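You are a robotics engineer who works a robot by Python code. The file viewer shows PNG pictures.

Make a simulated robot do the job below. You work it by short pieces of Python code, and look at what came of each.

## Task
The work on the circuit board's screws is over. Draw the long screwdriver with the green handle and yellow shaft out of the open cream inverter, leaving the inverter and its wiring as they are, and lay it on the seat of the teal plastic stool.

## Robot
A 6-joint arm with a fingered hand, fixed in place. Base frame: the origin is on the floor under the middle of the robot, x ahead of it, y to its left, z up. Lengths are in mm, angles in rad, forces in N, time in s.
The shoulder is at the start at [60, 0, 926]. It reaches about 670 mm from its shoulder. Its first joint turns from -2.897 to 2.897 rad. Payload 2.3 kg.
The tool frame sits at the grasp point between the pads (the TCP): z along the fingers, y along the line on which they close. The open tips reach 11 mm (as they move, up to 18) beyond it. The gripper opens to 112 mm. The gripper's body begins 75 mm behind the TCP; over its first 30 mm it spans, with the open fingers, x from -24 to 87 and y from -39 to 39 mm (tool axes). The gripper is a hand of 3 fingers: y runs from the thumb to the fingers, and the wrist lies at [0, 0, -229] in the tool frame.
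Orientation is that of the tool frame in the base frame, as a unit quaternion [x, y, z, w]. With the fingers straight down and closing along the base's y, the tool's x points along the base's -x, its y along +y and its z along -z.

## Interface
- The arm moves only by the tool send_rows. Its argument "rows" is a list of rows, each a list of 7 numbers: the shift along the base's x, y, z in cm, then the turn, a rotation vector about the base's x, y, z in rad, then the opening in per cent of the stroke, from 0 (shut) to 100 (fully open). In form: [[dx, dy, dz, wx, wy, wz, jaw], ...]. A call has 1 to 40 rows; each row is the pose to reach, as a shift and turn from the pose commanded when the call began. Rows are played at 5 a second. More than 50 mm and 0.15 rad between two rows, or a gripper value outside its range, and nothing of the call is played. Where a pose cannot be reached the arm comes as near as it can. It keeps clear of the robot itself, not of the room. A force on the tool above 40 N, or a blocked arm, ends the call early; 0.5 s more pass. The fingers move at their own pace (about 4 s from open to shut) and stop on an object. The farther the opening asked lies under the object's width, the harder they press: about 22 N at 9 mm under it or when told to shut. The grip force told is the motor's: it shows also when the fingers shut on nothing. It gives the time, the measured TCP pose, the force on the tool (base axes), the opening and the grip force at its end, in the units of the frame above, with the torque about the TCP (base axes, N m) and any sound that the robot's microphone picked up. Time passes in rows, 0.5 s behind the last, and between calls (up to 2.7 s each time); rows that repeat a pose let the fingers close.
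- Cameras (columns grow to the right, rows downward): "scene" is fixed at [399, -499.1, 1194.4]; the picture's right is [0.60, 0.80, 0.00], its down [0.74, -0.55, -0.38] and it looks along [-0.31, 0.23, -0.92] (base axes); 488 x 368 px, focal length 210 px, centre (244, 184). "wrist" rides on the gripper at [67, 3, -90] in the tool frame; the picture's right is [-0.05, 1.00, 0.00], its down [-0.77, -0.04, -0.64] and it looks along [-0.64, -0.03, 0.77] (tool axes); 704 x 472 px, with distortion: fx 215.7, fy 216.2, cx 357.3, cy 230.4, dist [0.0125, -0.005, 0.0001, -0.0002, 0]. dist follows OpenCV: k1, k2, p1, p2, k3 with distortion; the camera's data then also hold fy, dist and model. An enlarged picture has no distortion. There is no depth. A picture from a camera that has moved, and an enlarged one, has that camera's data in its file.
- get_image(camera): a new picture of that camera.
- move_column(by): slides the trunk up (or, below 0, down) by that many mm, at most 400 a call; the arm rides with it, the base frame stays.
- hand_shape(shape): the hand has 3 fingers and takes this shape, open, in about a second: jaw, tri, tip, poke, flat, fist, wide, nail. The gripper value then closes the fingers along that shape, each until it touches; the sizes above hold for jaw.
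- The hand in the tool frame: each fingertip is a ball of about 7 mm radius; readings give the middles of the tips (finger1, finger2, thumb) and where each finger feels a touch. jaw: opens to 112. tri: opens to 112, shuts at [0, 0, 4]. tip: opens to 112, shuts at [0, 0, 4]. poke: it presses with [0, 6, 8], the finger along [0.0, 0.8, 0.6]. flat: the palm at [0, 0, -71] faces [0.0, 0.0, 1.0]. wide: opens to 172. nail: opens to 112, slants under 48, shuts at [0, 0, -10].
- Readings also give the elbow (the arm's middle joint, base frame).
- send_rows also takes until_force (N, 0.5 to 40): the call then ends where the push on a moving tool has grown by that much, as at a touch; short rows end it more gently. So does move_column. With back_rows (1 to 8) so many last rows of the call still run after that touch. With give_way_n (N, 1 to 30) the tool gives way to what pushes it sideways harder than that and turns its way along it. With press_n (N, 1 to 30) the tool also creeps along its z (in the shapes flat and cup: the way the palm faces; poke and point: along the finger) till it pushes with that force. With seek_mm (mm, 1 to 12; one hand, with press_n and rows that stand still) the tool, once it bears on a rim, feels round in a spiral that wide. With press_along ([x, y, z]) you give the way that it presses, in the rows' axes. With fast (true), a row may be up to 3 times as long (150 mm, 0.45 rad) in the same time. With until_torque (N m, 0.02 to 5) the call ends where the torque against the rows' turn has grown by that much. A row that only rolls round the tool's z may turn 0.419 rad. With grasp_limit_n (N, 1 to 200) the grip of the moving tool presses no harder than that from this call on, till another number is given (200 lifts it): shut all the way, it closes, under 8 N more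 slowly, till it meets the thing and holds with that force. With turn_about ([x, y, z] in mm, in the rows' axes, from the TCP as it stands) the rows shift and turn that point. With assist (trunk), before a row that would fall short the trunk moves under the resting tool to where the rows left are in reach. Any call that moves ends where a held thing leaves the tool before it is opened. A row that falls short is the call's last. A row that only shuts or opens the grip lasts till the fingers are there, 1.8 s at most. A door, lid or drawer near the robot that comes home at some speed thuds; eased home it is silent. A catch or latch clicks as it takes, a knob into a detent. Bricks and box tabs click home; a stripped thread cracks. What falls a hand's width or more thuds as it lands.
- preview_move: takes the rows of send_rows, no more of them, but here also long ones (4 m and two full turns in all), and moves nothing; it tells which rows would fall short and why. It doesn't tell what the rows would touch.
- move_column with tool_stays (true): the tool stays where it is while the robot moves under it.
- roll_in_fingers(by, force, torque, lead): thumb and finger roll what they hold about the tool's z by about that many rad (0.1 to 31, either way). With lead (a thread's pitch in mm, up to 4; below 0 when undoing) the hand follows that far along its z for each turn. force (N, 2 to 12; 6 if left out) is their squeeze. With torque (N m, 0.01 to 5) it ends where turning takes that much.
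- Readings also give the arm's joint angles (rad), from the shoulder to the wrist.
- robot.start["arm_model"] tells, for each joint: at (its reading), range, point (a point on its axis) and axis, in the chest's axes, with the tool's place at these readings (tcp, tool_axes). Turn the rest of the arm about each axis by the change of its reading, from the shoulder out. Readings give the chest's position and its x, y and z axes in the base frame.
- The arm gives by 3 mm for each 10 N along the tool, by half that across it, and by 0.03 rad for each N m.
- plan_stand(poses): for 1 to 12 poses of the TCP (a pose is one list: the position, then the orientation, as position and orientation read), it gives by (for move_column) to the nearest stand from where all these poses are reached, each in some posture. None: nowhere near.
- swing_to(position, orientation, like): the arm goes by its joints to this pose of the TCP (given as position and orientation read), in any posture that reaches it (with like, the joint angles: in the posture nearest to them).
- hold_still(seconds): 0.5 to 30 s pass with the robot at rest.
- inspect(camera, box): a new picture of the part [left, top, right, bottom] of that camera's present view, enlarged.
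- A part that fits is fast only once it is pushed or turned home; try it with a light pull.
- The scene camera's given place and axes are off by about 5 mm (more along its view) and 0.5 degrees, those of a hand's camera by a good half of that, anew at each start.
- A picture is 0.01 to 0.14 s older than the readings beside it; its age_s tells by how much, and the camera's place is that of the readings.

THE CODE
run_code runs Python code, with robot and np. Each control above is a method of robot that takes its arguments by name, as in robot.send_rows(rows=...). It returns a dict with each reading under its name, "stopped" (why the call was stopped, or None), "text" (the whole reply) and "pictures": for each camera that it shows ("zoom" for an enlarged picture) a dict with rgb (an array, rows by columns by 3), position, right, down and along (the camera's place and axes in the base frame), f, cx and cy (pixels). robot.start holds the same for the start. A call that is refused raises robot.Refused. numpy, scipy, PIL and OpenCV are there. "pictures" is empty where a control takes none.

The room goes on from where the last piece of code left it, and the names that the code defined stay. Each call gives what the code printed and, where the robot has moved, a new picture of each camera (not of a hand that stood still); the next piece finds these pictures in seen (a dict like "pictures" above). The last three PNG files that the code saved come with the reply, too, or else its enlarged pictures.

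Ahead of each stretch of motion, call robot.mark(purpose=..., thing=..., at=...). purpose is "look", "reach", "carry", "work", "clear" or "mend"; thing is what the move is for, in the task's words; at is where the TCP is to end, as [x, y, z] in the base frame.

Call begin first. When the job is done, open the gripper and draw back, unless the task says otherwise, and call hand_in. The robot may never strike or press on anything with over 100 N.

Request:
begin()

```text
The code runs in /workdir/runs/start0.
t: 0.0
position: [174.4, -281.2, 698.0]
orientation: [0.001, 1.0, -0.002, 0.001]
ft_force: [-0.2, 0.2, -0.3]
wrist_torque: [0.03, -0.02, 0.03]
grip_width: 111.9
grasp_force: 0.1
shape: jaw
fingertips: [[10.4, 62.0, 5.1], [-10.2, 61.7, 4.6], [0.5, -62.9, 4.5]]
joint angles: [1.176, 0.675, 0.0, 1.895, -0.173, 0.668, -2.92]
elbow: [123.0, -153.8, 1084.5]
trunk travel left (down, up): [-281.0, 309.0]
chest position: [-4.2, 4.1, 926.4]
chest axes: [[1.0, -0.0021, 0.0039], [0.0021, 1.0, -0.0042], [-0.0039, 0.0042, 1.0]]
at 0 s; pictures: scene, wrist
```

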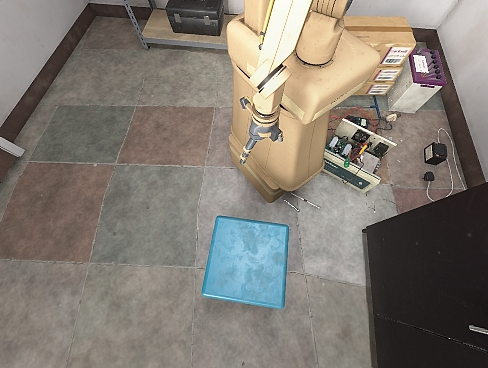

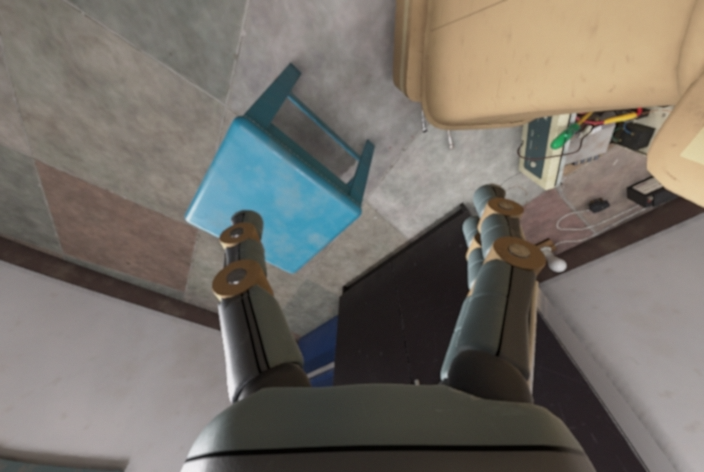

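```python
import json
print({k:v for k,v in robot.start.items() if k not in ('pictures',)})
for k,p in robot.start['pictures'].items():
    print(k,{a:b for a,b in p.items() if a!='rgb'})
z1=robot.inspect(camera='scene',box=[310,105,410,205])
z2=robot.inspect(camera='wrist',box=[500,90,680,210])
z3=robot.inspect(camera='scene',box=[180,195,330,325])
print(z1['text'])
for z in (z1,z2,z3):
    print({a:(b if a!='rgb' else b.shape) for a,b in z['pictures']['zoom'].items()})
```

```text
{'stopped': None, 'text': 't: 0.0\nposition: [174.4, -281.2, 698.0]\norientation: [0.001, 1.0, -0.002, 0.001]\nft_force: [-0.2, 0.2, -0.3]\nwrist_torque: [0.03, -0.02, 0.03]\ngrip_width: 111.9\ngrasp_force: 0.1\nshape: jaw\nfingertips: [[10.4, 62.0, 5.1], [-10.2, 61.7, 4.6], [0.5, -62.9, 4.5]]\njoint angles: [1.176, 0.675, 0.0, 1.895, -0.173, 0.668, -2.92]\nelbow: [123.0, -153.8, 1084.5]\ntrunk travel left (down, up): [-281.0, 309.0]\nchest position: [-4.2, 4.1, 926.4]\nchest axes: [[1.0, -0.0021, 0.0039], [0.0021, 1.0, -0.0042], [-0.0039, 0.0042, 1.0]]', 't': 0.0, 'position': [174.4, -281.2, 698.0], 'orientation': [0.001, 1.0, -0.002, 0.001], 'ft_force': [-0.2, 0.2, -0.3], 'wrist_torque': [0.03, -0.02, 0.03], 'grip_width': 111.9, 'grasp_force': 0.1, 'shape': 'jaw', 'fingertips': [[10.4, 62.0, 5.1], [-10.2, 61.7, 4.6], [0.5, -62.9, 4.5]], 'joint angles': [1.176, 0.675, 0.0, 1.895, -0.173, 0.668, -2.92], 'elbow': [123.0, -153.8, 1084.5], 'trunk travel left (down, up)': [-281.0, 309.0], 'chest position': [-4.2, 4.1, 926.4], 'chest axes': [[1.0, -0.0021, 0.0039], [0.0021, 1.0, -0.0042], [-0.0039, 0.0042, 1.0]], 'arm_model': {'at': [1.17618, 0.67457, 0.0, 1.89473, -0.17191, 0.66776, -2.92063], 'range': [[-2.86234, 2.86234], [-1.46608, 2.05949], [0.0, 0.0], [0.03491, 2.56563], [-2.86234, 2.86234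], [-2.86234, 2.86234], [-3.00197, 3.00197]], 'point': [[63.1, -3.3, -141.9], [63.6, -3.9, -0.6], [80.3, -43.7, 52.7], [128.2, -158.1, 158.4], [151.8, -215.0, 117.5], [181.2, -286.3, -3.7], [180.8, -285.8, -73.7]], 'axis': [[-0.0039, 0.0042, -1.0], [0.9231, 0.3845, -0.002], [0.0, 0.0, 0.0], [0.9231, 0.3845, -0.002], [0.2049, -0.4963, -0.8436], [0.8418, 0.1951, -0.5032], [-0.0052, 0.0072, -1.0]], 'slides': [False, False, False, False, False, False, False], 'tcp': [180.0, -284.7, -232.4], 'tool_axes': [[-1.0, -0.0022, 0.0052], [-0.0022, 1.0, 0.0072], [-0.0052, 0.0072, -1.0]]}}
scene {'position': array([ 399. , -499.1, 1194.4]), 'right': array([0.5993, 0.8005, 0.    ]), 'down': array([ 0.74  , -0.554 , -0.3813]), 'along': array([-0.3052,  0.2285, -0.9244]), 'f': 210.0, 'cx': 244.0, 'cy': 184.0, 'age_s': 0.129}
wrist {'position': array([ 105.9, -277.4,  788.1]), 'right': array([ 0.0478,  0.9988, -0.0014]), 'down': array([ 0.7703, -0.036 ,  0.6368]), 'along': array([ 0.6359, -0.0315, -0.771 ]), 'f': 215.7, 'cx': 357.3, 'cy': 230.4, 'fy': 216.2, 'dist': array([ 0.0125, -0.005 ,  0.0001, -0.0002,  0.    ]), 'model': 'radial', 'age_s': 0.109}
3.68 times; it has an f, cx and cy of its own
{'position': array([ 399. , -499.1, 1194.4]), 'right': array([0.5993, 0.8005, 0.    ]), 'down': array([ 0.74  , -0.554 , -0.3813]), 'along': array([-0.3052,  0.2285, -0.9244]), 'f': 772.7, 'cx': -182.9, 'cy': 290.7, 'age_s': 0.129, 'rgb': (368, 488, 3)}
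{'position': array([ 105.9, -277.4,  788.1]), 'right': array([ 0.0478,  0.9988, -0.0014]), 'down': array([ 0.7703, -0.036 ,  0.6368]), 'along': array([ 0.6359, -0.0315, -0.771 ]), 'f': 834.1, 'cx': -548.5, 'cy': 547.7, 'age_s': 0.109, 'rgb': (474, 704, 3)}
{'position': array([ 399. , -499.1, 1194.4]), 'right': array([0.5993, 0.8005, 0.    ]), 'down': array([ 0.74  , -0.554 , -0.3813]), 'along': array([-0.3052,  0.2285, -0.9244]), 'f': 594.3, 'cx': 212.9, 'cy': -31.1, 'age_s': 0.129, 'rgb': (368, 488, 3)}
at 0 s; pictures: 002_zoom.png, 003_zoom.png, 004_zoom.png
```

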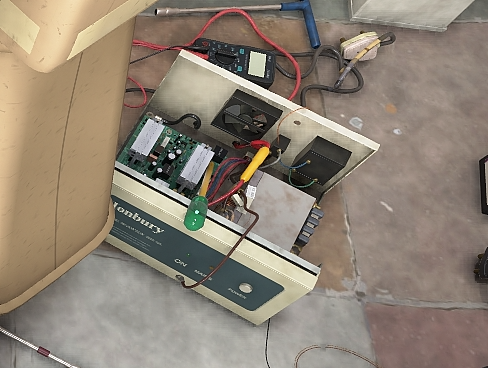

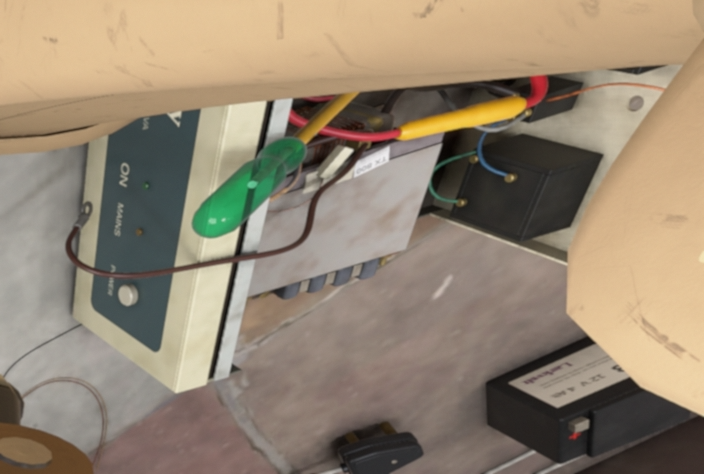

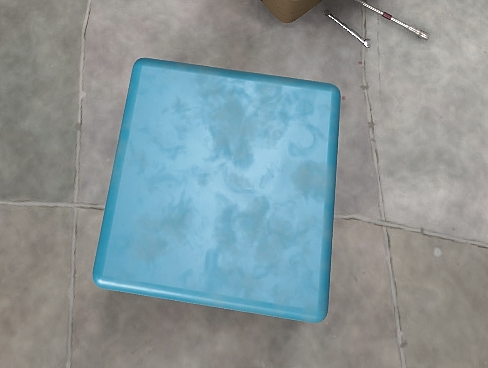

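```python
from PIL import Image
import cv2
def save(p,name,s=2):
    im=Image.fromarray(p['rgb']); im=im.resize((im.width*s,im.height*s),Image.LANCZOS); im.save(name)
za=robot.inspect(camera='scene',box=[325,130,385,176])['pictures']['zoom']
zb=robot.inspect(camera='wrist',box=[530,100,630,167])['pictures']['zoom']
zc=robot.inspect(camera='wrist',box=[150,50,400,290])['pictures']['zoom']
save(za,'a.png');save(zb,'b.png');save(zc,'c.png')
for z in (za,zb,zc):
    print({a:(b if a!='rgb' else b.shape) for a,b in z.items()})
```

```text
{'position': array([ 399. , -499.1, 1194.4]), 'right': array([0.5993, 0.8005, 0.    ]), 'down': array([ 0.74  , -0.554 , -0.3813]), 'along': array([-0.3052,  0.2285, -0.9244]), 'f': 1679.7, 'cx': -644.0, 'cy': 432.0, 'age_s': 0.129, 'rgb': (368, 488, 3)}
{'position': array([ 105.9, -277.4,  788.1]), 'right': array([ 0.0478,  0.9988, -0.0014]), 'down': array([ 0.7703, -0.036 ,  0.6368]), 'along': array([ 0.6359, -0.0315, -0.771 ]), 'f': 1519.2, 'cx': -1208.6, 'cy': 914.3, 'age_s': 0.109, 'rgb': (474, 704, 3)}
{'position': array([ 105.9, -277.4,  788.1]), 'right': array([ 0.0478,  0.9988, -0.0014]), 'down': array([ 0.7703, -0.036 ,  0.6368]), 'along': array([ 0.6359, -0.0315, -0.771 ]), 'f': 428.7, 'cx': 514.0, 'cy': 355.5, 'age_s': 0.109, 'rgb': (474, 704, 3)}
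at 0 s; pictures: a.png, b.png, c.png
```

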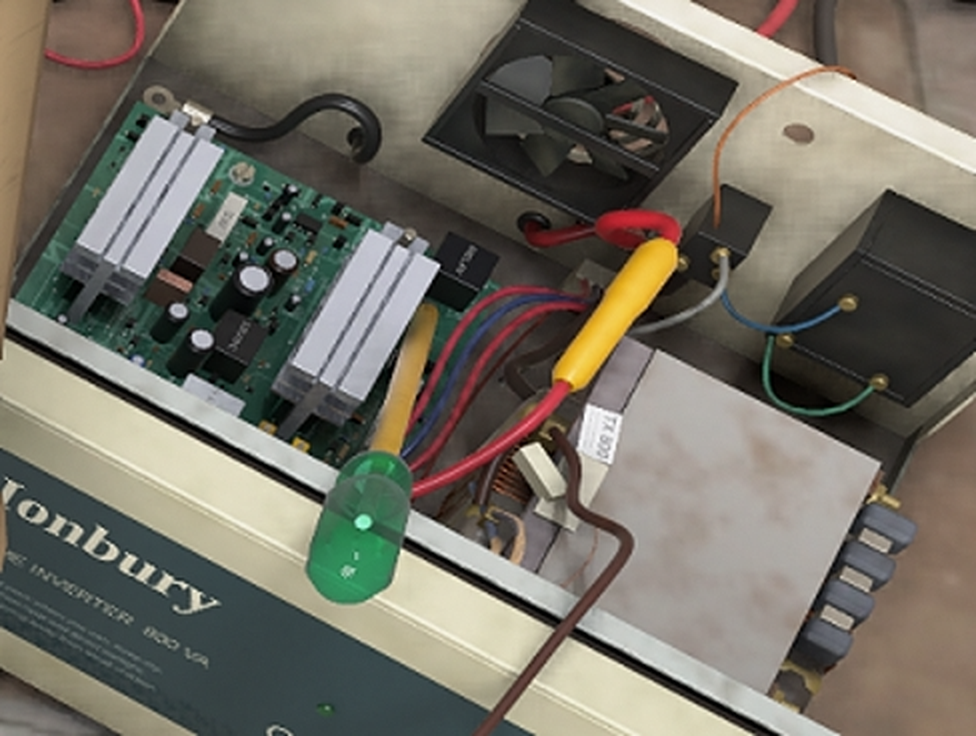

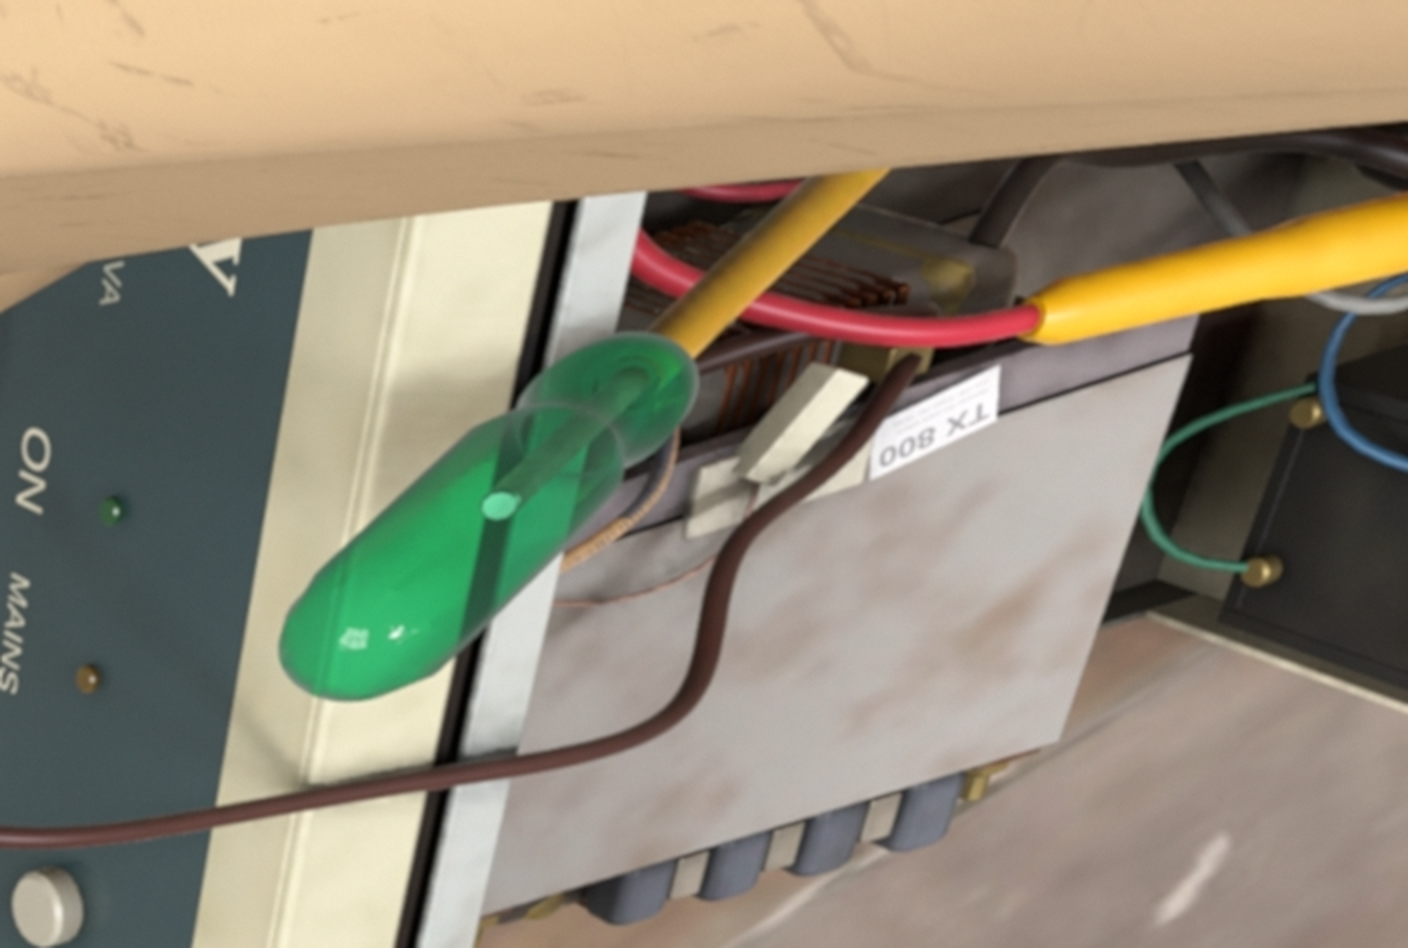

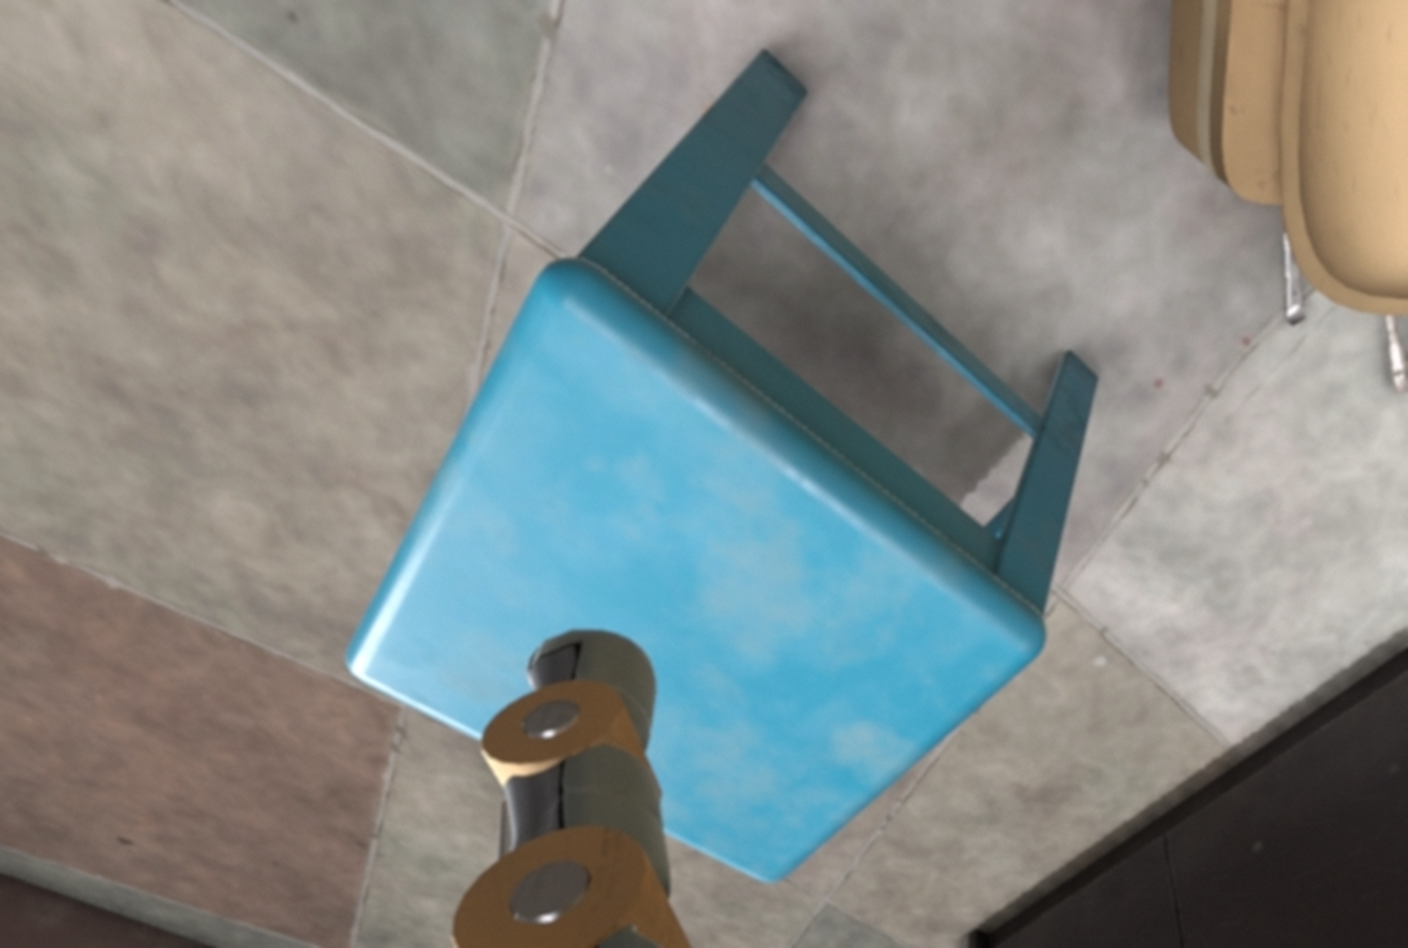

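```python
from scipy.spatial.transform import Rotation as R
np.set_printoptions(precision=3,suppress=True,linewidth=160)
def ray(p,u,v,s=1):
    u=(u+0.5)/s-0.5 if s!=1 else u; v=(v+0.5)/s-0.5 if s!=1 else v
    if 'dist' in p:
        K=np.array([[p['f'],0,p['cx']],[0,p['fy'],p['cy']],[0,0,1]])
        x,y=cv2.undistortPoints(np.array([[[u,v]]],float),K,np.array(p['dist'])).ravel()
    else:
        x=(u-p['cx'])/p['f'];y=(v-p['cy'])/p['f']
    d=x*np.array(p['right'])+y*np.array(p['down'])+np.array(p['along'])
    return np.array(p['position'],float),d/np.linalg.norm(d)
def tri(*rs):
    A=np.zeros((3,3));b=np.zeros(3)
    for o,d in rs:
        M=np.eye(3)-np.outer(d,d);A+=M;b+=M@o
    x=np.linalg.solve(A,b)
    return x,[round(float(np.linalg.norm(np.cross(x-o,d))),1) for o,d in rs]
def onz(r,z):
    o,d=r;return o+d*(z-o[2])/d[2]
def proj(p,X,s=1):
    d=np.array(X,float)-p['position'];c=np.array([d@p['right'],d@p['down'],d@p['along']])
    x,y=c[:2]/c[2]
    if 'dist' in p:
        k1,k2,p1,p2,k3=p['dist'];r2=x*x+y*y;f=1+k1*r2+k2*r2*r2
        x,y=x*f+2*p1*x*y+p2*(r2+2*x*x),y*f+p1*(r2+2*y*y)+2*p2*x*y
        u,v=p['f']*x+p['cx'],p['fy']*y+p['cy']
    else: u,v=p['f']*x+p['cx'],p['f']*y+p['cy']
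    return np.array([(u+.5)*s-.5,(v+.5)*s-.5])
for n,a,b in [('shaft inner end',(364,522),(500,505)),('handle end',(347,572),(345,640)),('handle front',(377,470),(650,365)),
  ('tx corner back right',(880,463),(1060,740)),('tx corner back left',(657,349),(1191,354)),('led green',(325,710),(111,511)),('term',(879,382),(1260,571)),('term2',(785,341),(1306,411)),('yellow sleeve front',(566,385),(1038,320)),('brown bend',(628,545),(690,700))]:
    print(n,*tri(ray(za,*a,2),ray(zb,*b,2)))
zs=z3['pictures']['zoom']
for n,a,b in [('A',(141,62),(562,275)),('B',(336,88),(1035,635)),('C',(323,316),(773,872)),('D',(98,283),(355,662))]:
    print(n,*tri(ray(zs,*a),ray(zc,*b,2)))
print('feet',onz(ray(zc,765,50,2),0),onz(ray(zc,1070,352,2),0))
S=robot.start['pictures']['scene']
for n,a in [('cab corner floor',(362,229)),('cab',(372,366)),('base corner',(272,202)),('base corner2',(230,160))]:
    print(n,onz(ray(S,*a),0))
for z in (0,20,40,60): print('tip',z,onz(ray(za,428,306,2),z))
save(S,'s.png',3)
```

```text
shaft inner end [302.732 264.851 190.571] [4.3, 4.3]
handle end [315.134 221.599 222.64 ] [4.7, 4.7]
handle front [288.291 308.732 157.938] [4.4, 4.4]
tx corner back right [392.114 507.61   96.148] [5.5, 5.5]
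tx corner back left [309.669 481.85   93.789] [5.1, 5.1]
led green [336.574 278.924  80.41 ] [4.9, 4.9]
term [368.581 568.677  59.842] [5.9, 5.9]
term2 [334.351 558.275  55.644] [5.7, 5.7]
yellow sleeve front [299.805 438.125  99.631] [4.5, 4.5]
brown bend [360.152 368.303 143.999] [4.0, 4.0]
A [ 185.453 -466.689  408.125] [5.5, 5.5]
B [ 370.97  -281.695  406.198] [5.9, 5.9]
C [ 558.755 -468.544  406.864] [6.9, 6.9]
D [ 372.752 -657.275  406.063] [7.0, 7.0]
feet [ 122.706 -471.435    0.   ] [ 345.224 -253.152   -0.   ]
cab corner floor [624.702 165.218   0.   ]
cab [1066.626 -274.194    0.   ]
base corner [ 196.999 -140.003    0.   ]
base corner2 [-183.709 -175.764    0.   ]
tip 0 [229.499 512.707   0.   ]
tip 20 [232.337 495.765  20.   ]
tip 40 [235.176 478.822  40.   ]
tip 60 [238.014 461.88   60.   ]
at 0 s; pictures: s.png
```

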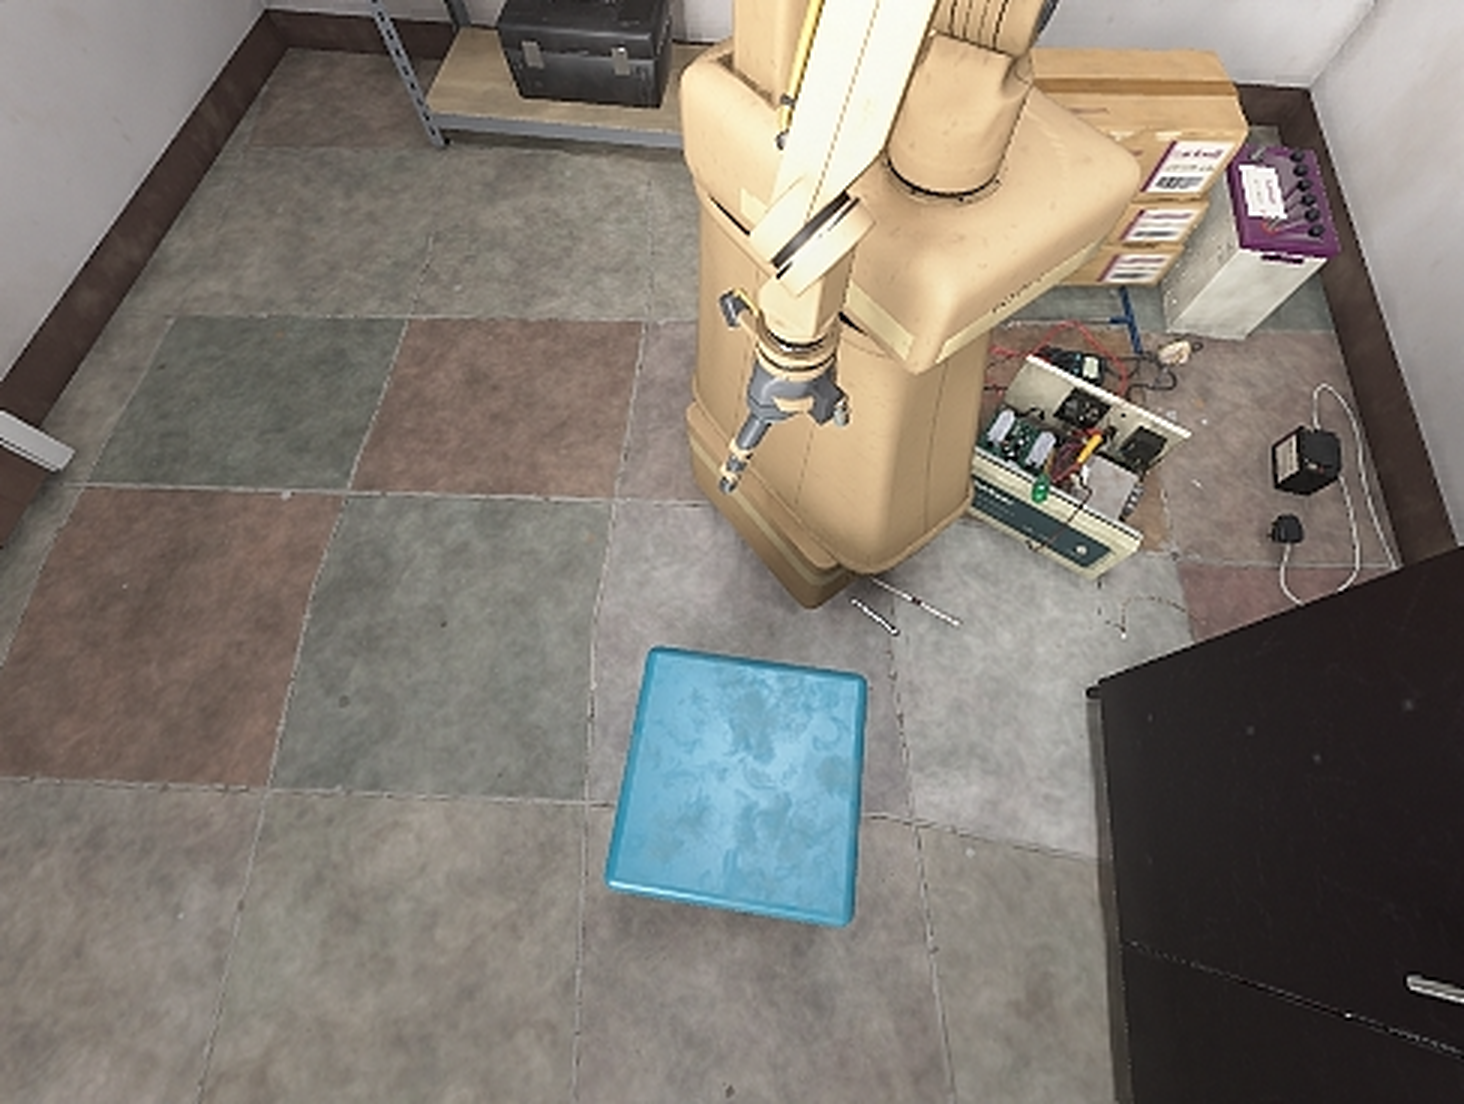

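```python
from scipy.optimize import least_squares
am=robot.start['arm_model']
def fk(q,chest=None,axes=None):
    chest=np.array(robot.start['chest position']) if chest is None else np.array(chest)
    A=np.array(robot.start['chest axes']).T
    Rr=np.eye(3);t=np.zeros(3);pts=[]
    for i in range(7):
        p=np.array(am['point'][i]);a=np.array(am['axis'][i])
        pts.append(chest+A@(Rr@p+t))
        if np.linalg.norm(a)>0:
            Ri=R.from_rotvec(a/np.linalg.norm(a)*(q[i]-am['at'][i])).as_matrix()
            t=t+Rr@(p-Ri@p);Rr=Rr@Ri
    return chest+A@(Rr@np.array(am['tcp'])+t),R.from_matrix(A@Rr@np.array(am['tool_axes']).T),pts
def ik(P,Q,q0,dz=0):
    ch=np.array(robot.start['chest position'])+[0,0,dz]
    idx=[0,1,3,4,5,6]
    def f(x):
        q=np.zeros(7);q[idx]=x;p,r,_=fk(q,ch)
        return np.r_[p-P,200*(r*Q.inv()).as_rotvec()]
    rg=np.array(am['range'])[idx]
    s=least_squares(f,np.clip(np.array(q0)[idx],rg[:,0]+1e-4,rg[:,1]-1e-4),bounds=(rg[:,0],rg[:,1]))
    q=np.zeros(7);q[idx]=s.x
    return q,np.linalg.norm(s.fun)
def ori(az,tilt=0):
    # az: azimuth (deg) of tool x; tilt: +x side lowered by that many deg
    a=np.radians(az);x=np.array([np.cos(a),np.sin(a),0]);z=np.array([0,0,-1.]);t=np.radians(tilt)
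    x2=x*np.cos(t)+z*np.sin(t);z2=z*np.cos(t)-x*np.sin(t)
    return R.from_matrix(np.c_[x2,np.cross(z2,x2),z2])
q0=robot.start['joint angles']
print(fk(q0)[:1])
for tilt in (-15,-10,-5,0,5,10):
    Q=ori(-73,tilt)
    print(tilt,ik(np.array([301,268,182]),Q,[-0.8,1.2,0,1,0,0.7,-2.8],-281), robot.plan_stand(poses=[[301,268,182]+list(Q.as_quat())])['text'])
for dz in (-281,-150,0):
    print('place',dz,ik(np.array([372,-345,420]),ori(90,33),[0.8,0.8,0,1.5,0,0.7,-1.2],dz))
print(robot.plan_stand(poses=[[301,268,182]+list(ori(-73).as_quat()),[362,62,341]+list(ori(-73).as_quat()),[372,-345,420]+list(ori(90,33).as_quat())])['text'])
for z in (700,750,780): print(z,onz(ray(S,920,360,3),z),onz(ray(S,1135,175,3),z))
cmdP=np.array(robot.start['position']);cmdQ=R.from_quat(robot.start['orientation'])
def mkrows(poses):
    return [list(map(float,np.r_[(np.array(p)-cmdP)/10,(q*cmdQ.inv()).as_rotvec(),j])) for p,q,j in poses]
def chk(poses):
    pp=[(cmdP,cmdQ)]+[(p,q) for p,q,j in poses]
    return max(np.linalg.norm(np.array(b[0])-a[0]) for a,b in zip(pp,pp[1:])),max((b[1]*a[1].inv()).magnitude() for a,b in zip(pp,pp[1:]))
def ease(s): return s*s*(3-2*s)
C=np.array([60,0.])
def pol(p): d=np.array(p[:2])-C;return np.linalg.norm(d),np.arctan2(d[1],d[0])
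r0,a0=pol(cmdP);T=np.array([312,235,585.]);r1,a1=pol(T)
poses=[]
N=24
for i in range(1,N+1):
    s=ease(i/N);r=r0+(r1-r0)*min(1,ease(min(1,s*2)));a=a0+(a1-a0)*s
    poses.append((np.r_[C+r*np.array([np.cos(a),np.sin(a)]),cmdP[2]+(T[2]-cmdP[2])*s],ori(180+107*s),100-40*s))
print(chk(poses));print(robot.preview_move(rows=mkrows(poses))['text'])
q=q0
for p,Q,j in poses[::3]+poses[-1:]:
    q,e=ik(p,Q,q);print(p,q,round(e,2))
```

```text
(array([ 175.945, -281.75 ,  695.729]),)
-15 (array([-0.966,  2.   ,  0.   ,  0.272, -0.56 ,  1.174, -2.657]), np.float64(12.93485220920025)) by: None
-10 (array([-0.928,  2.   ,  0.   ,  0.272, -0.477,  1.13 , -2.716]), np.float64(4.515741760814362)) by: None
-5 (array([-0.886,  1.868,  0.   ,  0.556, -0.34 ,  0.895, -2.713]), np.float64(1.630508550236452e-13)) by: None
0 (array([-0.839,  1.775,  0.   ,  0.774, -0.177,  0.688, -2.778]), np.float64(1.910172575209297e-13)) by: None
5 (array([-0.791,  1.73 ,  0.   ,  0.899,  0.027,  0.553, -2.938]), np.float64(1.6707523865433762e-12)) by: None
10 (array([-0.779,  1.717,  0.   ,  0.945,  0.135,  0.49 , -3.002]), np.float64(11.00049544094338)) by: None
place -281 (array([ 0.612,  1.023,  0.   ,  1.325, -1.055,  0.724, -0.122]), np.float64(1.8130278523235182e-13))
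place -150 (array([ 0.612,  1.505,  0.   ,  0.983, -1.202,  0.629,  0.111]), np.float64(2.5215745988989303e-13))
place 0 (array([ 0.654,  2.059,  0.   ,  0.449, -1.264,  0.473,  0.217]), np.float64(44.45665291407873))
by: None
700 [ 182.277 -109.852  700.   ] [138.311 262.589 700.   ]
750 [ 204.195 -149.218  750.   ] [164.675 185.557 750.   ]
780 [ 217.346 -172.837  780.   ] [180.493 139.338 780.   ]
(np.float64(42.141428342566385), 0.11644871110275284)
every row is in reach
fingertips at the last pose, as now bent (base frame): [[255.0, 208.0, 579.0], [249.0, 227.0, 579.0], [371.0, 254.0, 580.0]]
[ 177.154 -280.077  697.428] [ 1.171  0.664  0.     1.908 -0.17   0.662 -2.923] 0.0
[ 214.622 -264.075  689.63 ] [ 1.037  0.696  0.     1.892 -0.165  0.642 -2.913] 0.0
[ 285.057 -225.611  674.769] [ 0.783  0.781  0.     1.806 -0.165  0.643 -2.905] 0.0
[ 363.621 -149.139  655.494] [ 0.454  0.901  0.     1.661 -0.173  0.673 -2.902] 0.0
[402.974 -33.132 634.454] [ 0.094  0.99   0.     1.593 -0.166  0.648 -2.883] 0.0
[393.956  84.867 614.296] [-0.251  1.061  0.     1.562 -0.154  0.601 -2.859] 0.0
[356.677 175.247 597.67 ] [-0.535  1.12   0.     1.531 -0.145  0.568 -2.841] 0.0
[320.762 225.238 587.223] [-0.714  1.159  0.     1.508 -0.14   0.55  -2.83 ] 0.0
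[312. 235. 585.] [-0.752  1.167  0.     1.502 -0.139  0.547 -2.828] 0.0
at 0 s; pictures: scene, wrist
```

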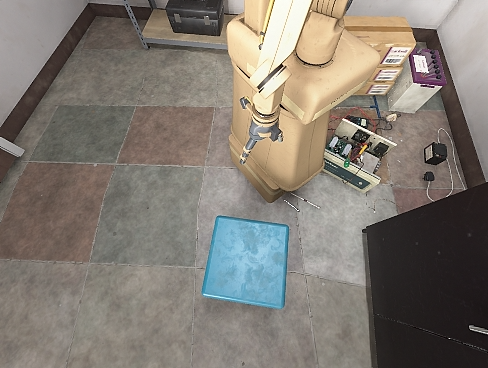

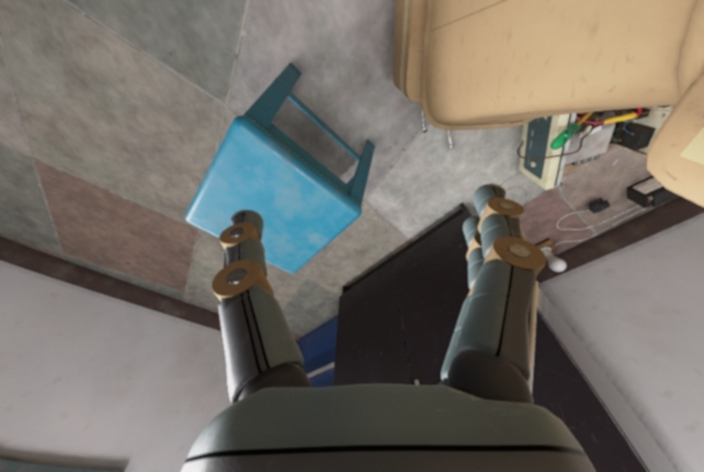

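```python
def ps(*pq): return robot.plan_stand(poses=[list(map(float,p))+list(map(float,q.as_quat())) for p,q in pq])['text']
for z in (182,200,220,250,300):
    print(z,[ (t,ps(([301,268,z],ori(-73,t)))) for t in (0,10,20,35,55)])
print('flip',[ (t,ps(([301,268,182],ori(107,-t)))) for t in (0,10,20,35,55)])
print(ps(([362,62,341],ori(-73))),ps(([372,-345,420],ori(90,33))))
print(robot.preview_move(rows=mkrows(poses+[(np.array([301,268,182.]),ori(-73),60)]))['text'])
```

```text
182 [(0, 'by: None'), (10, 'by: None'), (20, 'by: None'), (35, 'by: None'), (55, 'by: None')]
200 [(0, 'by: None'), (10, 'by: None'), (20, 'by: None'), (35, 'by: None'), (55, 'by: None')]
220 [(0, 'by: None'), (10, 'by: None'), (20, 'by: None'), (35, 'by: None'), (55, 'by: None')]
250 [(0, 'by: None'), (10, 'by: None'), (20, 'by: -200.0'), (35, 'by: None'), (55, 'by: None')]
300 [(0, 'by: -200.0'), (10, 'by: -200.0'), (20, 'by: -200.0'), (35, 'by: -200.0'), (55, 'by: None')]
flip [(0, 'by: None'), (10, 'by: None'), (20, 'by: None'), (35, 'by: None'), (55, 'by: None')]
by: -200.0 by: -200.0
would fall short: row 25 (row 25: the arm would meet the robot's body; short by 256.0 mm and 0.0 rad; no clear posture reaches the last pose from here; with assist the robot looks for a place from which the rows are in reach)
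fingertips at the last pose, as now bent (base frame): [[244.0, 241.0, 176.0], [238.0, 260.0, 176.0], [360.0, 287.0, 177.0]]
at 0 s; pictures: scene, wrist
```

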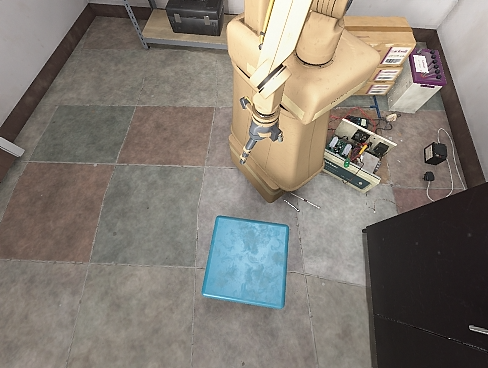

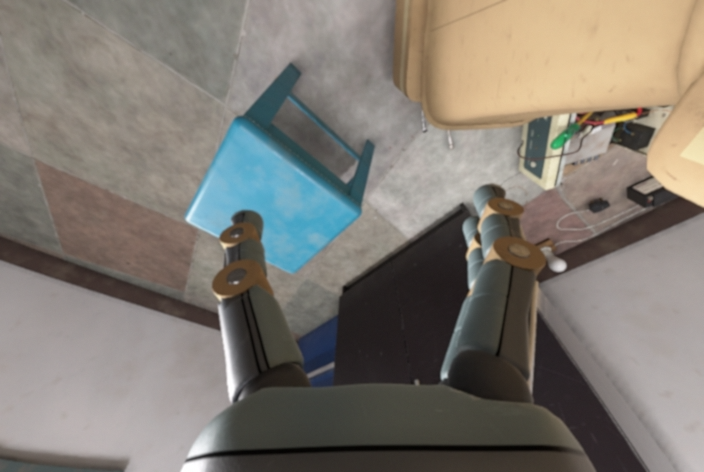

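```python
for t in (-5,0,5,10,20):
    for z in (190,180,170):
        print(t,z,ps(([301,268,z+81],ori(-73,t))),robot.preview_move(rows=mkrows(poses+[(np.array([301,268,z+281.]),ori(-73,t),60)]))['text'].split('\n')[0])
```

```text
-5 190 by: None every row is in reach
-5 180 by: None every row is in reach
-5 170 by: None would fall short: row 25 (row 25: the arm is stretched; short by 9.0 mm and 0.0 rad; the last pose is in reach with the trunk moved by -100.0 mm; with assist the robot looks for a place from which the rows are in reach)
0 190 by: None every row is in reach
0 180 by: None every row is in reach
0 170 by: None every row is in reach
5 190 by: -200.0 every row is in reach
5 180 by: None every row is in reach
5 170 by: None every row is in reach
10 190 by: -200.0 would fall short: row 25 (row 25: joint 6 at its end (1 is at the shoulder); short by 30.0 mm and 0.07 rad; another posture of the arm reaches the last pose; with assist the robot looks for a place from which the rows are in reach)
10 180 by: -200.0 would fall short: row 25 (row 25: joint 6 at its end (1 is at the shoulder); short by 33.0 mm and 0.07 rad; another posture of the arm reaches the last pose; with assist the robot looks for a place from which the rows are in reach)
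10 170 by: None would fall short: row 25 (row 25: joint 6 at its end (1 is at the shoulder); short by 35.0 mm and 0.07 rad; another posture of the arm reaches the last pose; with assist the robot looks for a place from which the rows are in reach)
20 190 by: -200.0 would fall short: row 25 (row 25: joint 6 at its end (1 is at the shoulder); short by 79.0 mm and 0.279 rad; another posture of the arm reaches the last pose; with assist the robot looks for a place from which the rows are in reach)
20 180 by: -200.0 would fall short: row 25 (row 25: joint 6 at its end (1 is at the shoulder); short by 86.0 mm and 0.279 rad; another posture of the arm reaches the last pose; with assist the robot looks for a place from which the rows are in reach)
20 170 by: -200.0 would fall short: row 25 (row 25: joint 6 at its end (1 is at the shoulder); short by 92.0 mm and 0.279 rad; another posture of the arm reaches the last pose; with assist the robot looks for a place from which the rows are in reach)
at 0 s; pictures: scene, wrist
```

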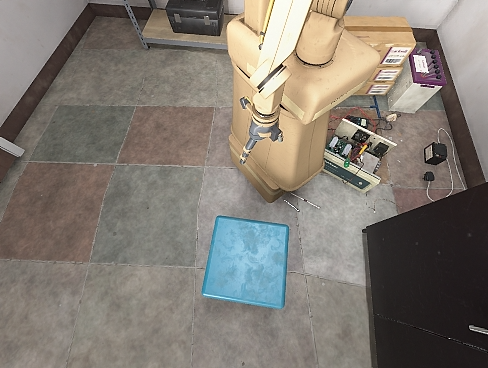

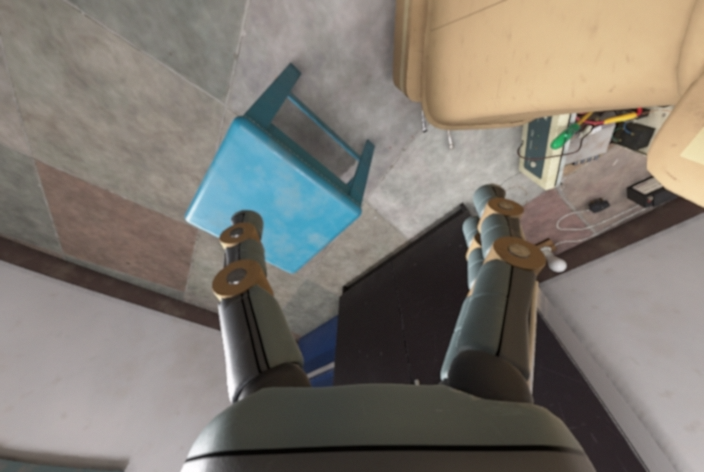

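```python
T=np.array([308,248,585.]);r1,a1=pol(T)
poses=[];N=22
for i in range(1,N+1):
    s=ease(i/N);r=r0+(r1-r0)*(1-(1-min(1,s*1.6))**2);a=a0+(a1-a0)*s
    poses.append((np.r_[C+r*np.array([np.cos(a),np.sin(a)]),cmdP[2]+(T[2]-cmdP[2])*s],ori(180+107*s),100-45*s))
print(chk(poses));pv=robot.preview_move(rows=mkrows(poses))['text'];print(pv)
def go(poses,**k):
    global cmdP,cmdQ,last
    last=robot.send_rows(rows=mkrows(poses),**k)
    if last['stopped'] is None: cmdP,cmdQ=np.array(poses[-1][0],float),poses[-1][1]
    else: cmdP,cmdQ=np.array(last['position']),R.from_quat(last['orientation'])
    print(last['text']);return last
if pv.startswith('every'):
    robot.mark(purpose='reach',thing='long screwdriver with the green handle',at=[301,268,184])
    go(poses)
    W1=robot.get_image(camera='wrist')['pictures']['wrist']
    u,v=proj(W1,[275,360,110]);print(u,v)
    zd=robot.inspect(camera='wrist',box=[int(u-90),int(v-70),int(u+90),int(v+50)])['pictures']['zoom'];save(zd,'d.png')
```

```text
(np.float64(47.43712134067628), 0.12697893171815985)
every row is in reach
fingertips at the last pose, as now bent (base frame): [[251.0, 221.0, 579.0], [245.0, 240.0, 579.0], [367.0, 267.0, 580.0]]
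t: 4.9
position: [306.4, 250.0, 583.8]
orientation: [0.803, -0.596, -0.001, 0.001]
ft_force: [-0.8, -0.1, -0.3]
wrist_torque: [0.04, -0.02, 0.03]
grip_width: 63.2
grasp_force: 0.0
shape: jaw
fingertips: [[10.3, 37.9, 3.8], [-10.0, 37.4, 4.5], [0.1, -38.4, 3.4]]
joint angles: [-0.778, 1.183, 0.0, 1.466, -0.134, 0.572, -2.817]
elbow: [217.5, 157.2, 986.4]
joints allow a turn about the tool's z of: [5.76, -0.175]
trunk travel left (down, up): [-281.0, 309.0]
chest position: [-2.4, 3.9, 926.6]
chest axes: [[1.0, 0.0002, 0.0024], [-0.0002, 1.0, -0.0048], [-0.0024, 0.0048, 1.0]]
357.9562089092759 145.1590093202385
at 5 s; pictures: scene, wrist, d.png
```

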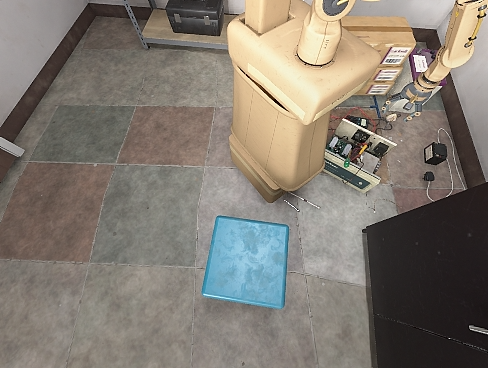

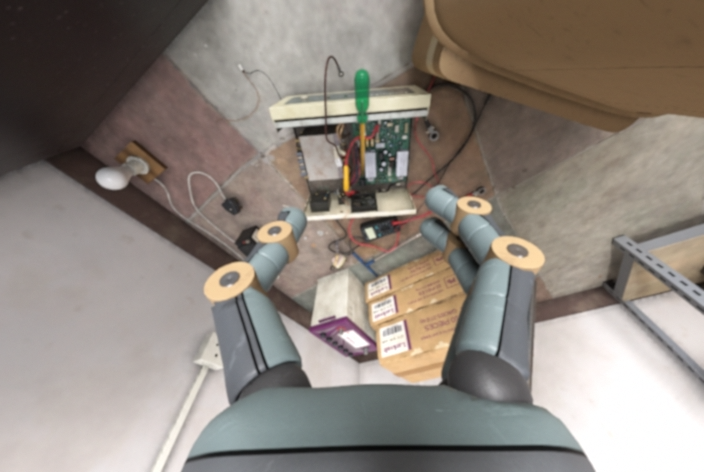

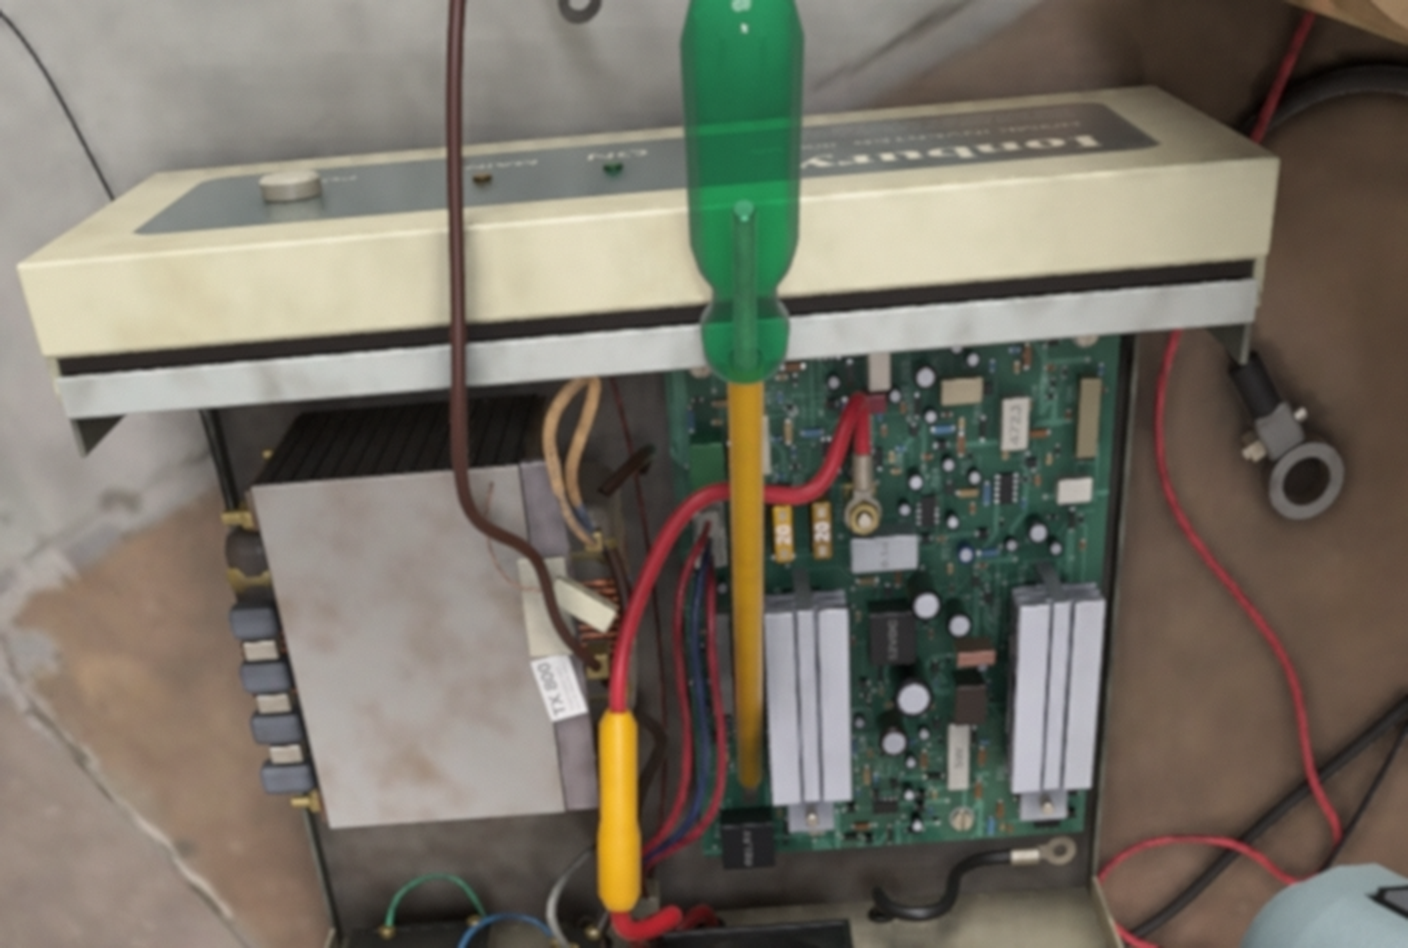

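```python
ze=robot.inspect(camera='wrist',box=[312,60,412,127])['pictures']['zoom'];save(ze,'e.png')
zf=robot.inspect(camera='wrist',box=[322,145,402,199])['pictures']['zoom'];save(zf,'f.png')
for n,a,b,d in [('shaft inner end',(364,522),(500,505),(743,209)),('handle front',(377,470),(650,365),(745,358)),
  ('tx corner back right',(880,463),(1060,740),(331,827)),('tx corner back left',(657,349),(1191,354),(565,810)),('led green',(325,710),(111,511),(612,168)),('yellow sleeve front',(566,385),(1038,320),(619,713))]:
    print(n,*tri(ray(za,*a,2),ray(zb,*b,2),ray(zd,*d,2)),*tri(ray(zb,*b,2),ray(zd,*d,2)))
print('yellow end',*tri(ray(za,428,306,2),ray(zd,751,787,2)))
```

```text
shaft inner end [299.335 251.191 206.246] [6.7, 4.5, 3.6] [297.387 249.557 202.556] [1.8, 1.8]
handle front [285.958 289.662 178.751] [7.3, 5.0, 2.7] [284.246 288.347 173.658] [0.2, 0.2]
tx corner back right [387.922 492.271 109.438] [7.8, 4.9, 4.0] [386.832 490.211 105.867] [2.0, 2.0]
tx corner back left [306.493 463.435 111.04 ] [7.6, 5.0, 3.6] [305.093 461.918 106.951] [1.9, 1.9]
led green [332.822 266.279  96.5  ] [7.1, 4.8, 3.5] [331.175 264.807  91.736] [1.8, 1.8]
yellow sleeve front [296.423 419.752 117.947] [7.3, 4.6, 3.9] [294.554 417.992 114.703] [2.1, 2.1]
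yellow end [237.018 454.805  68.706] [2.2, 2.2]
at 5 s; pictures: e.png, f.png
```

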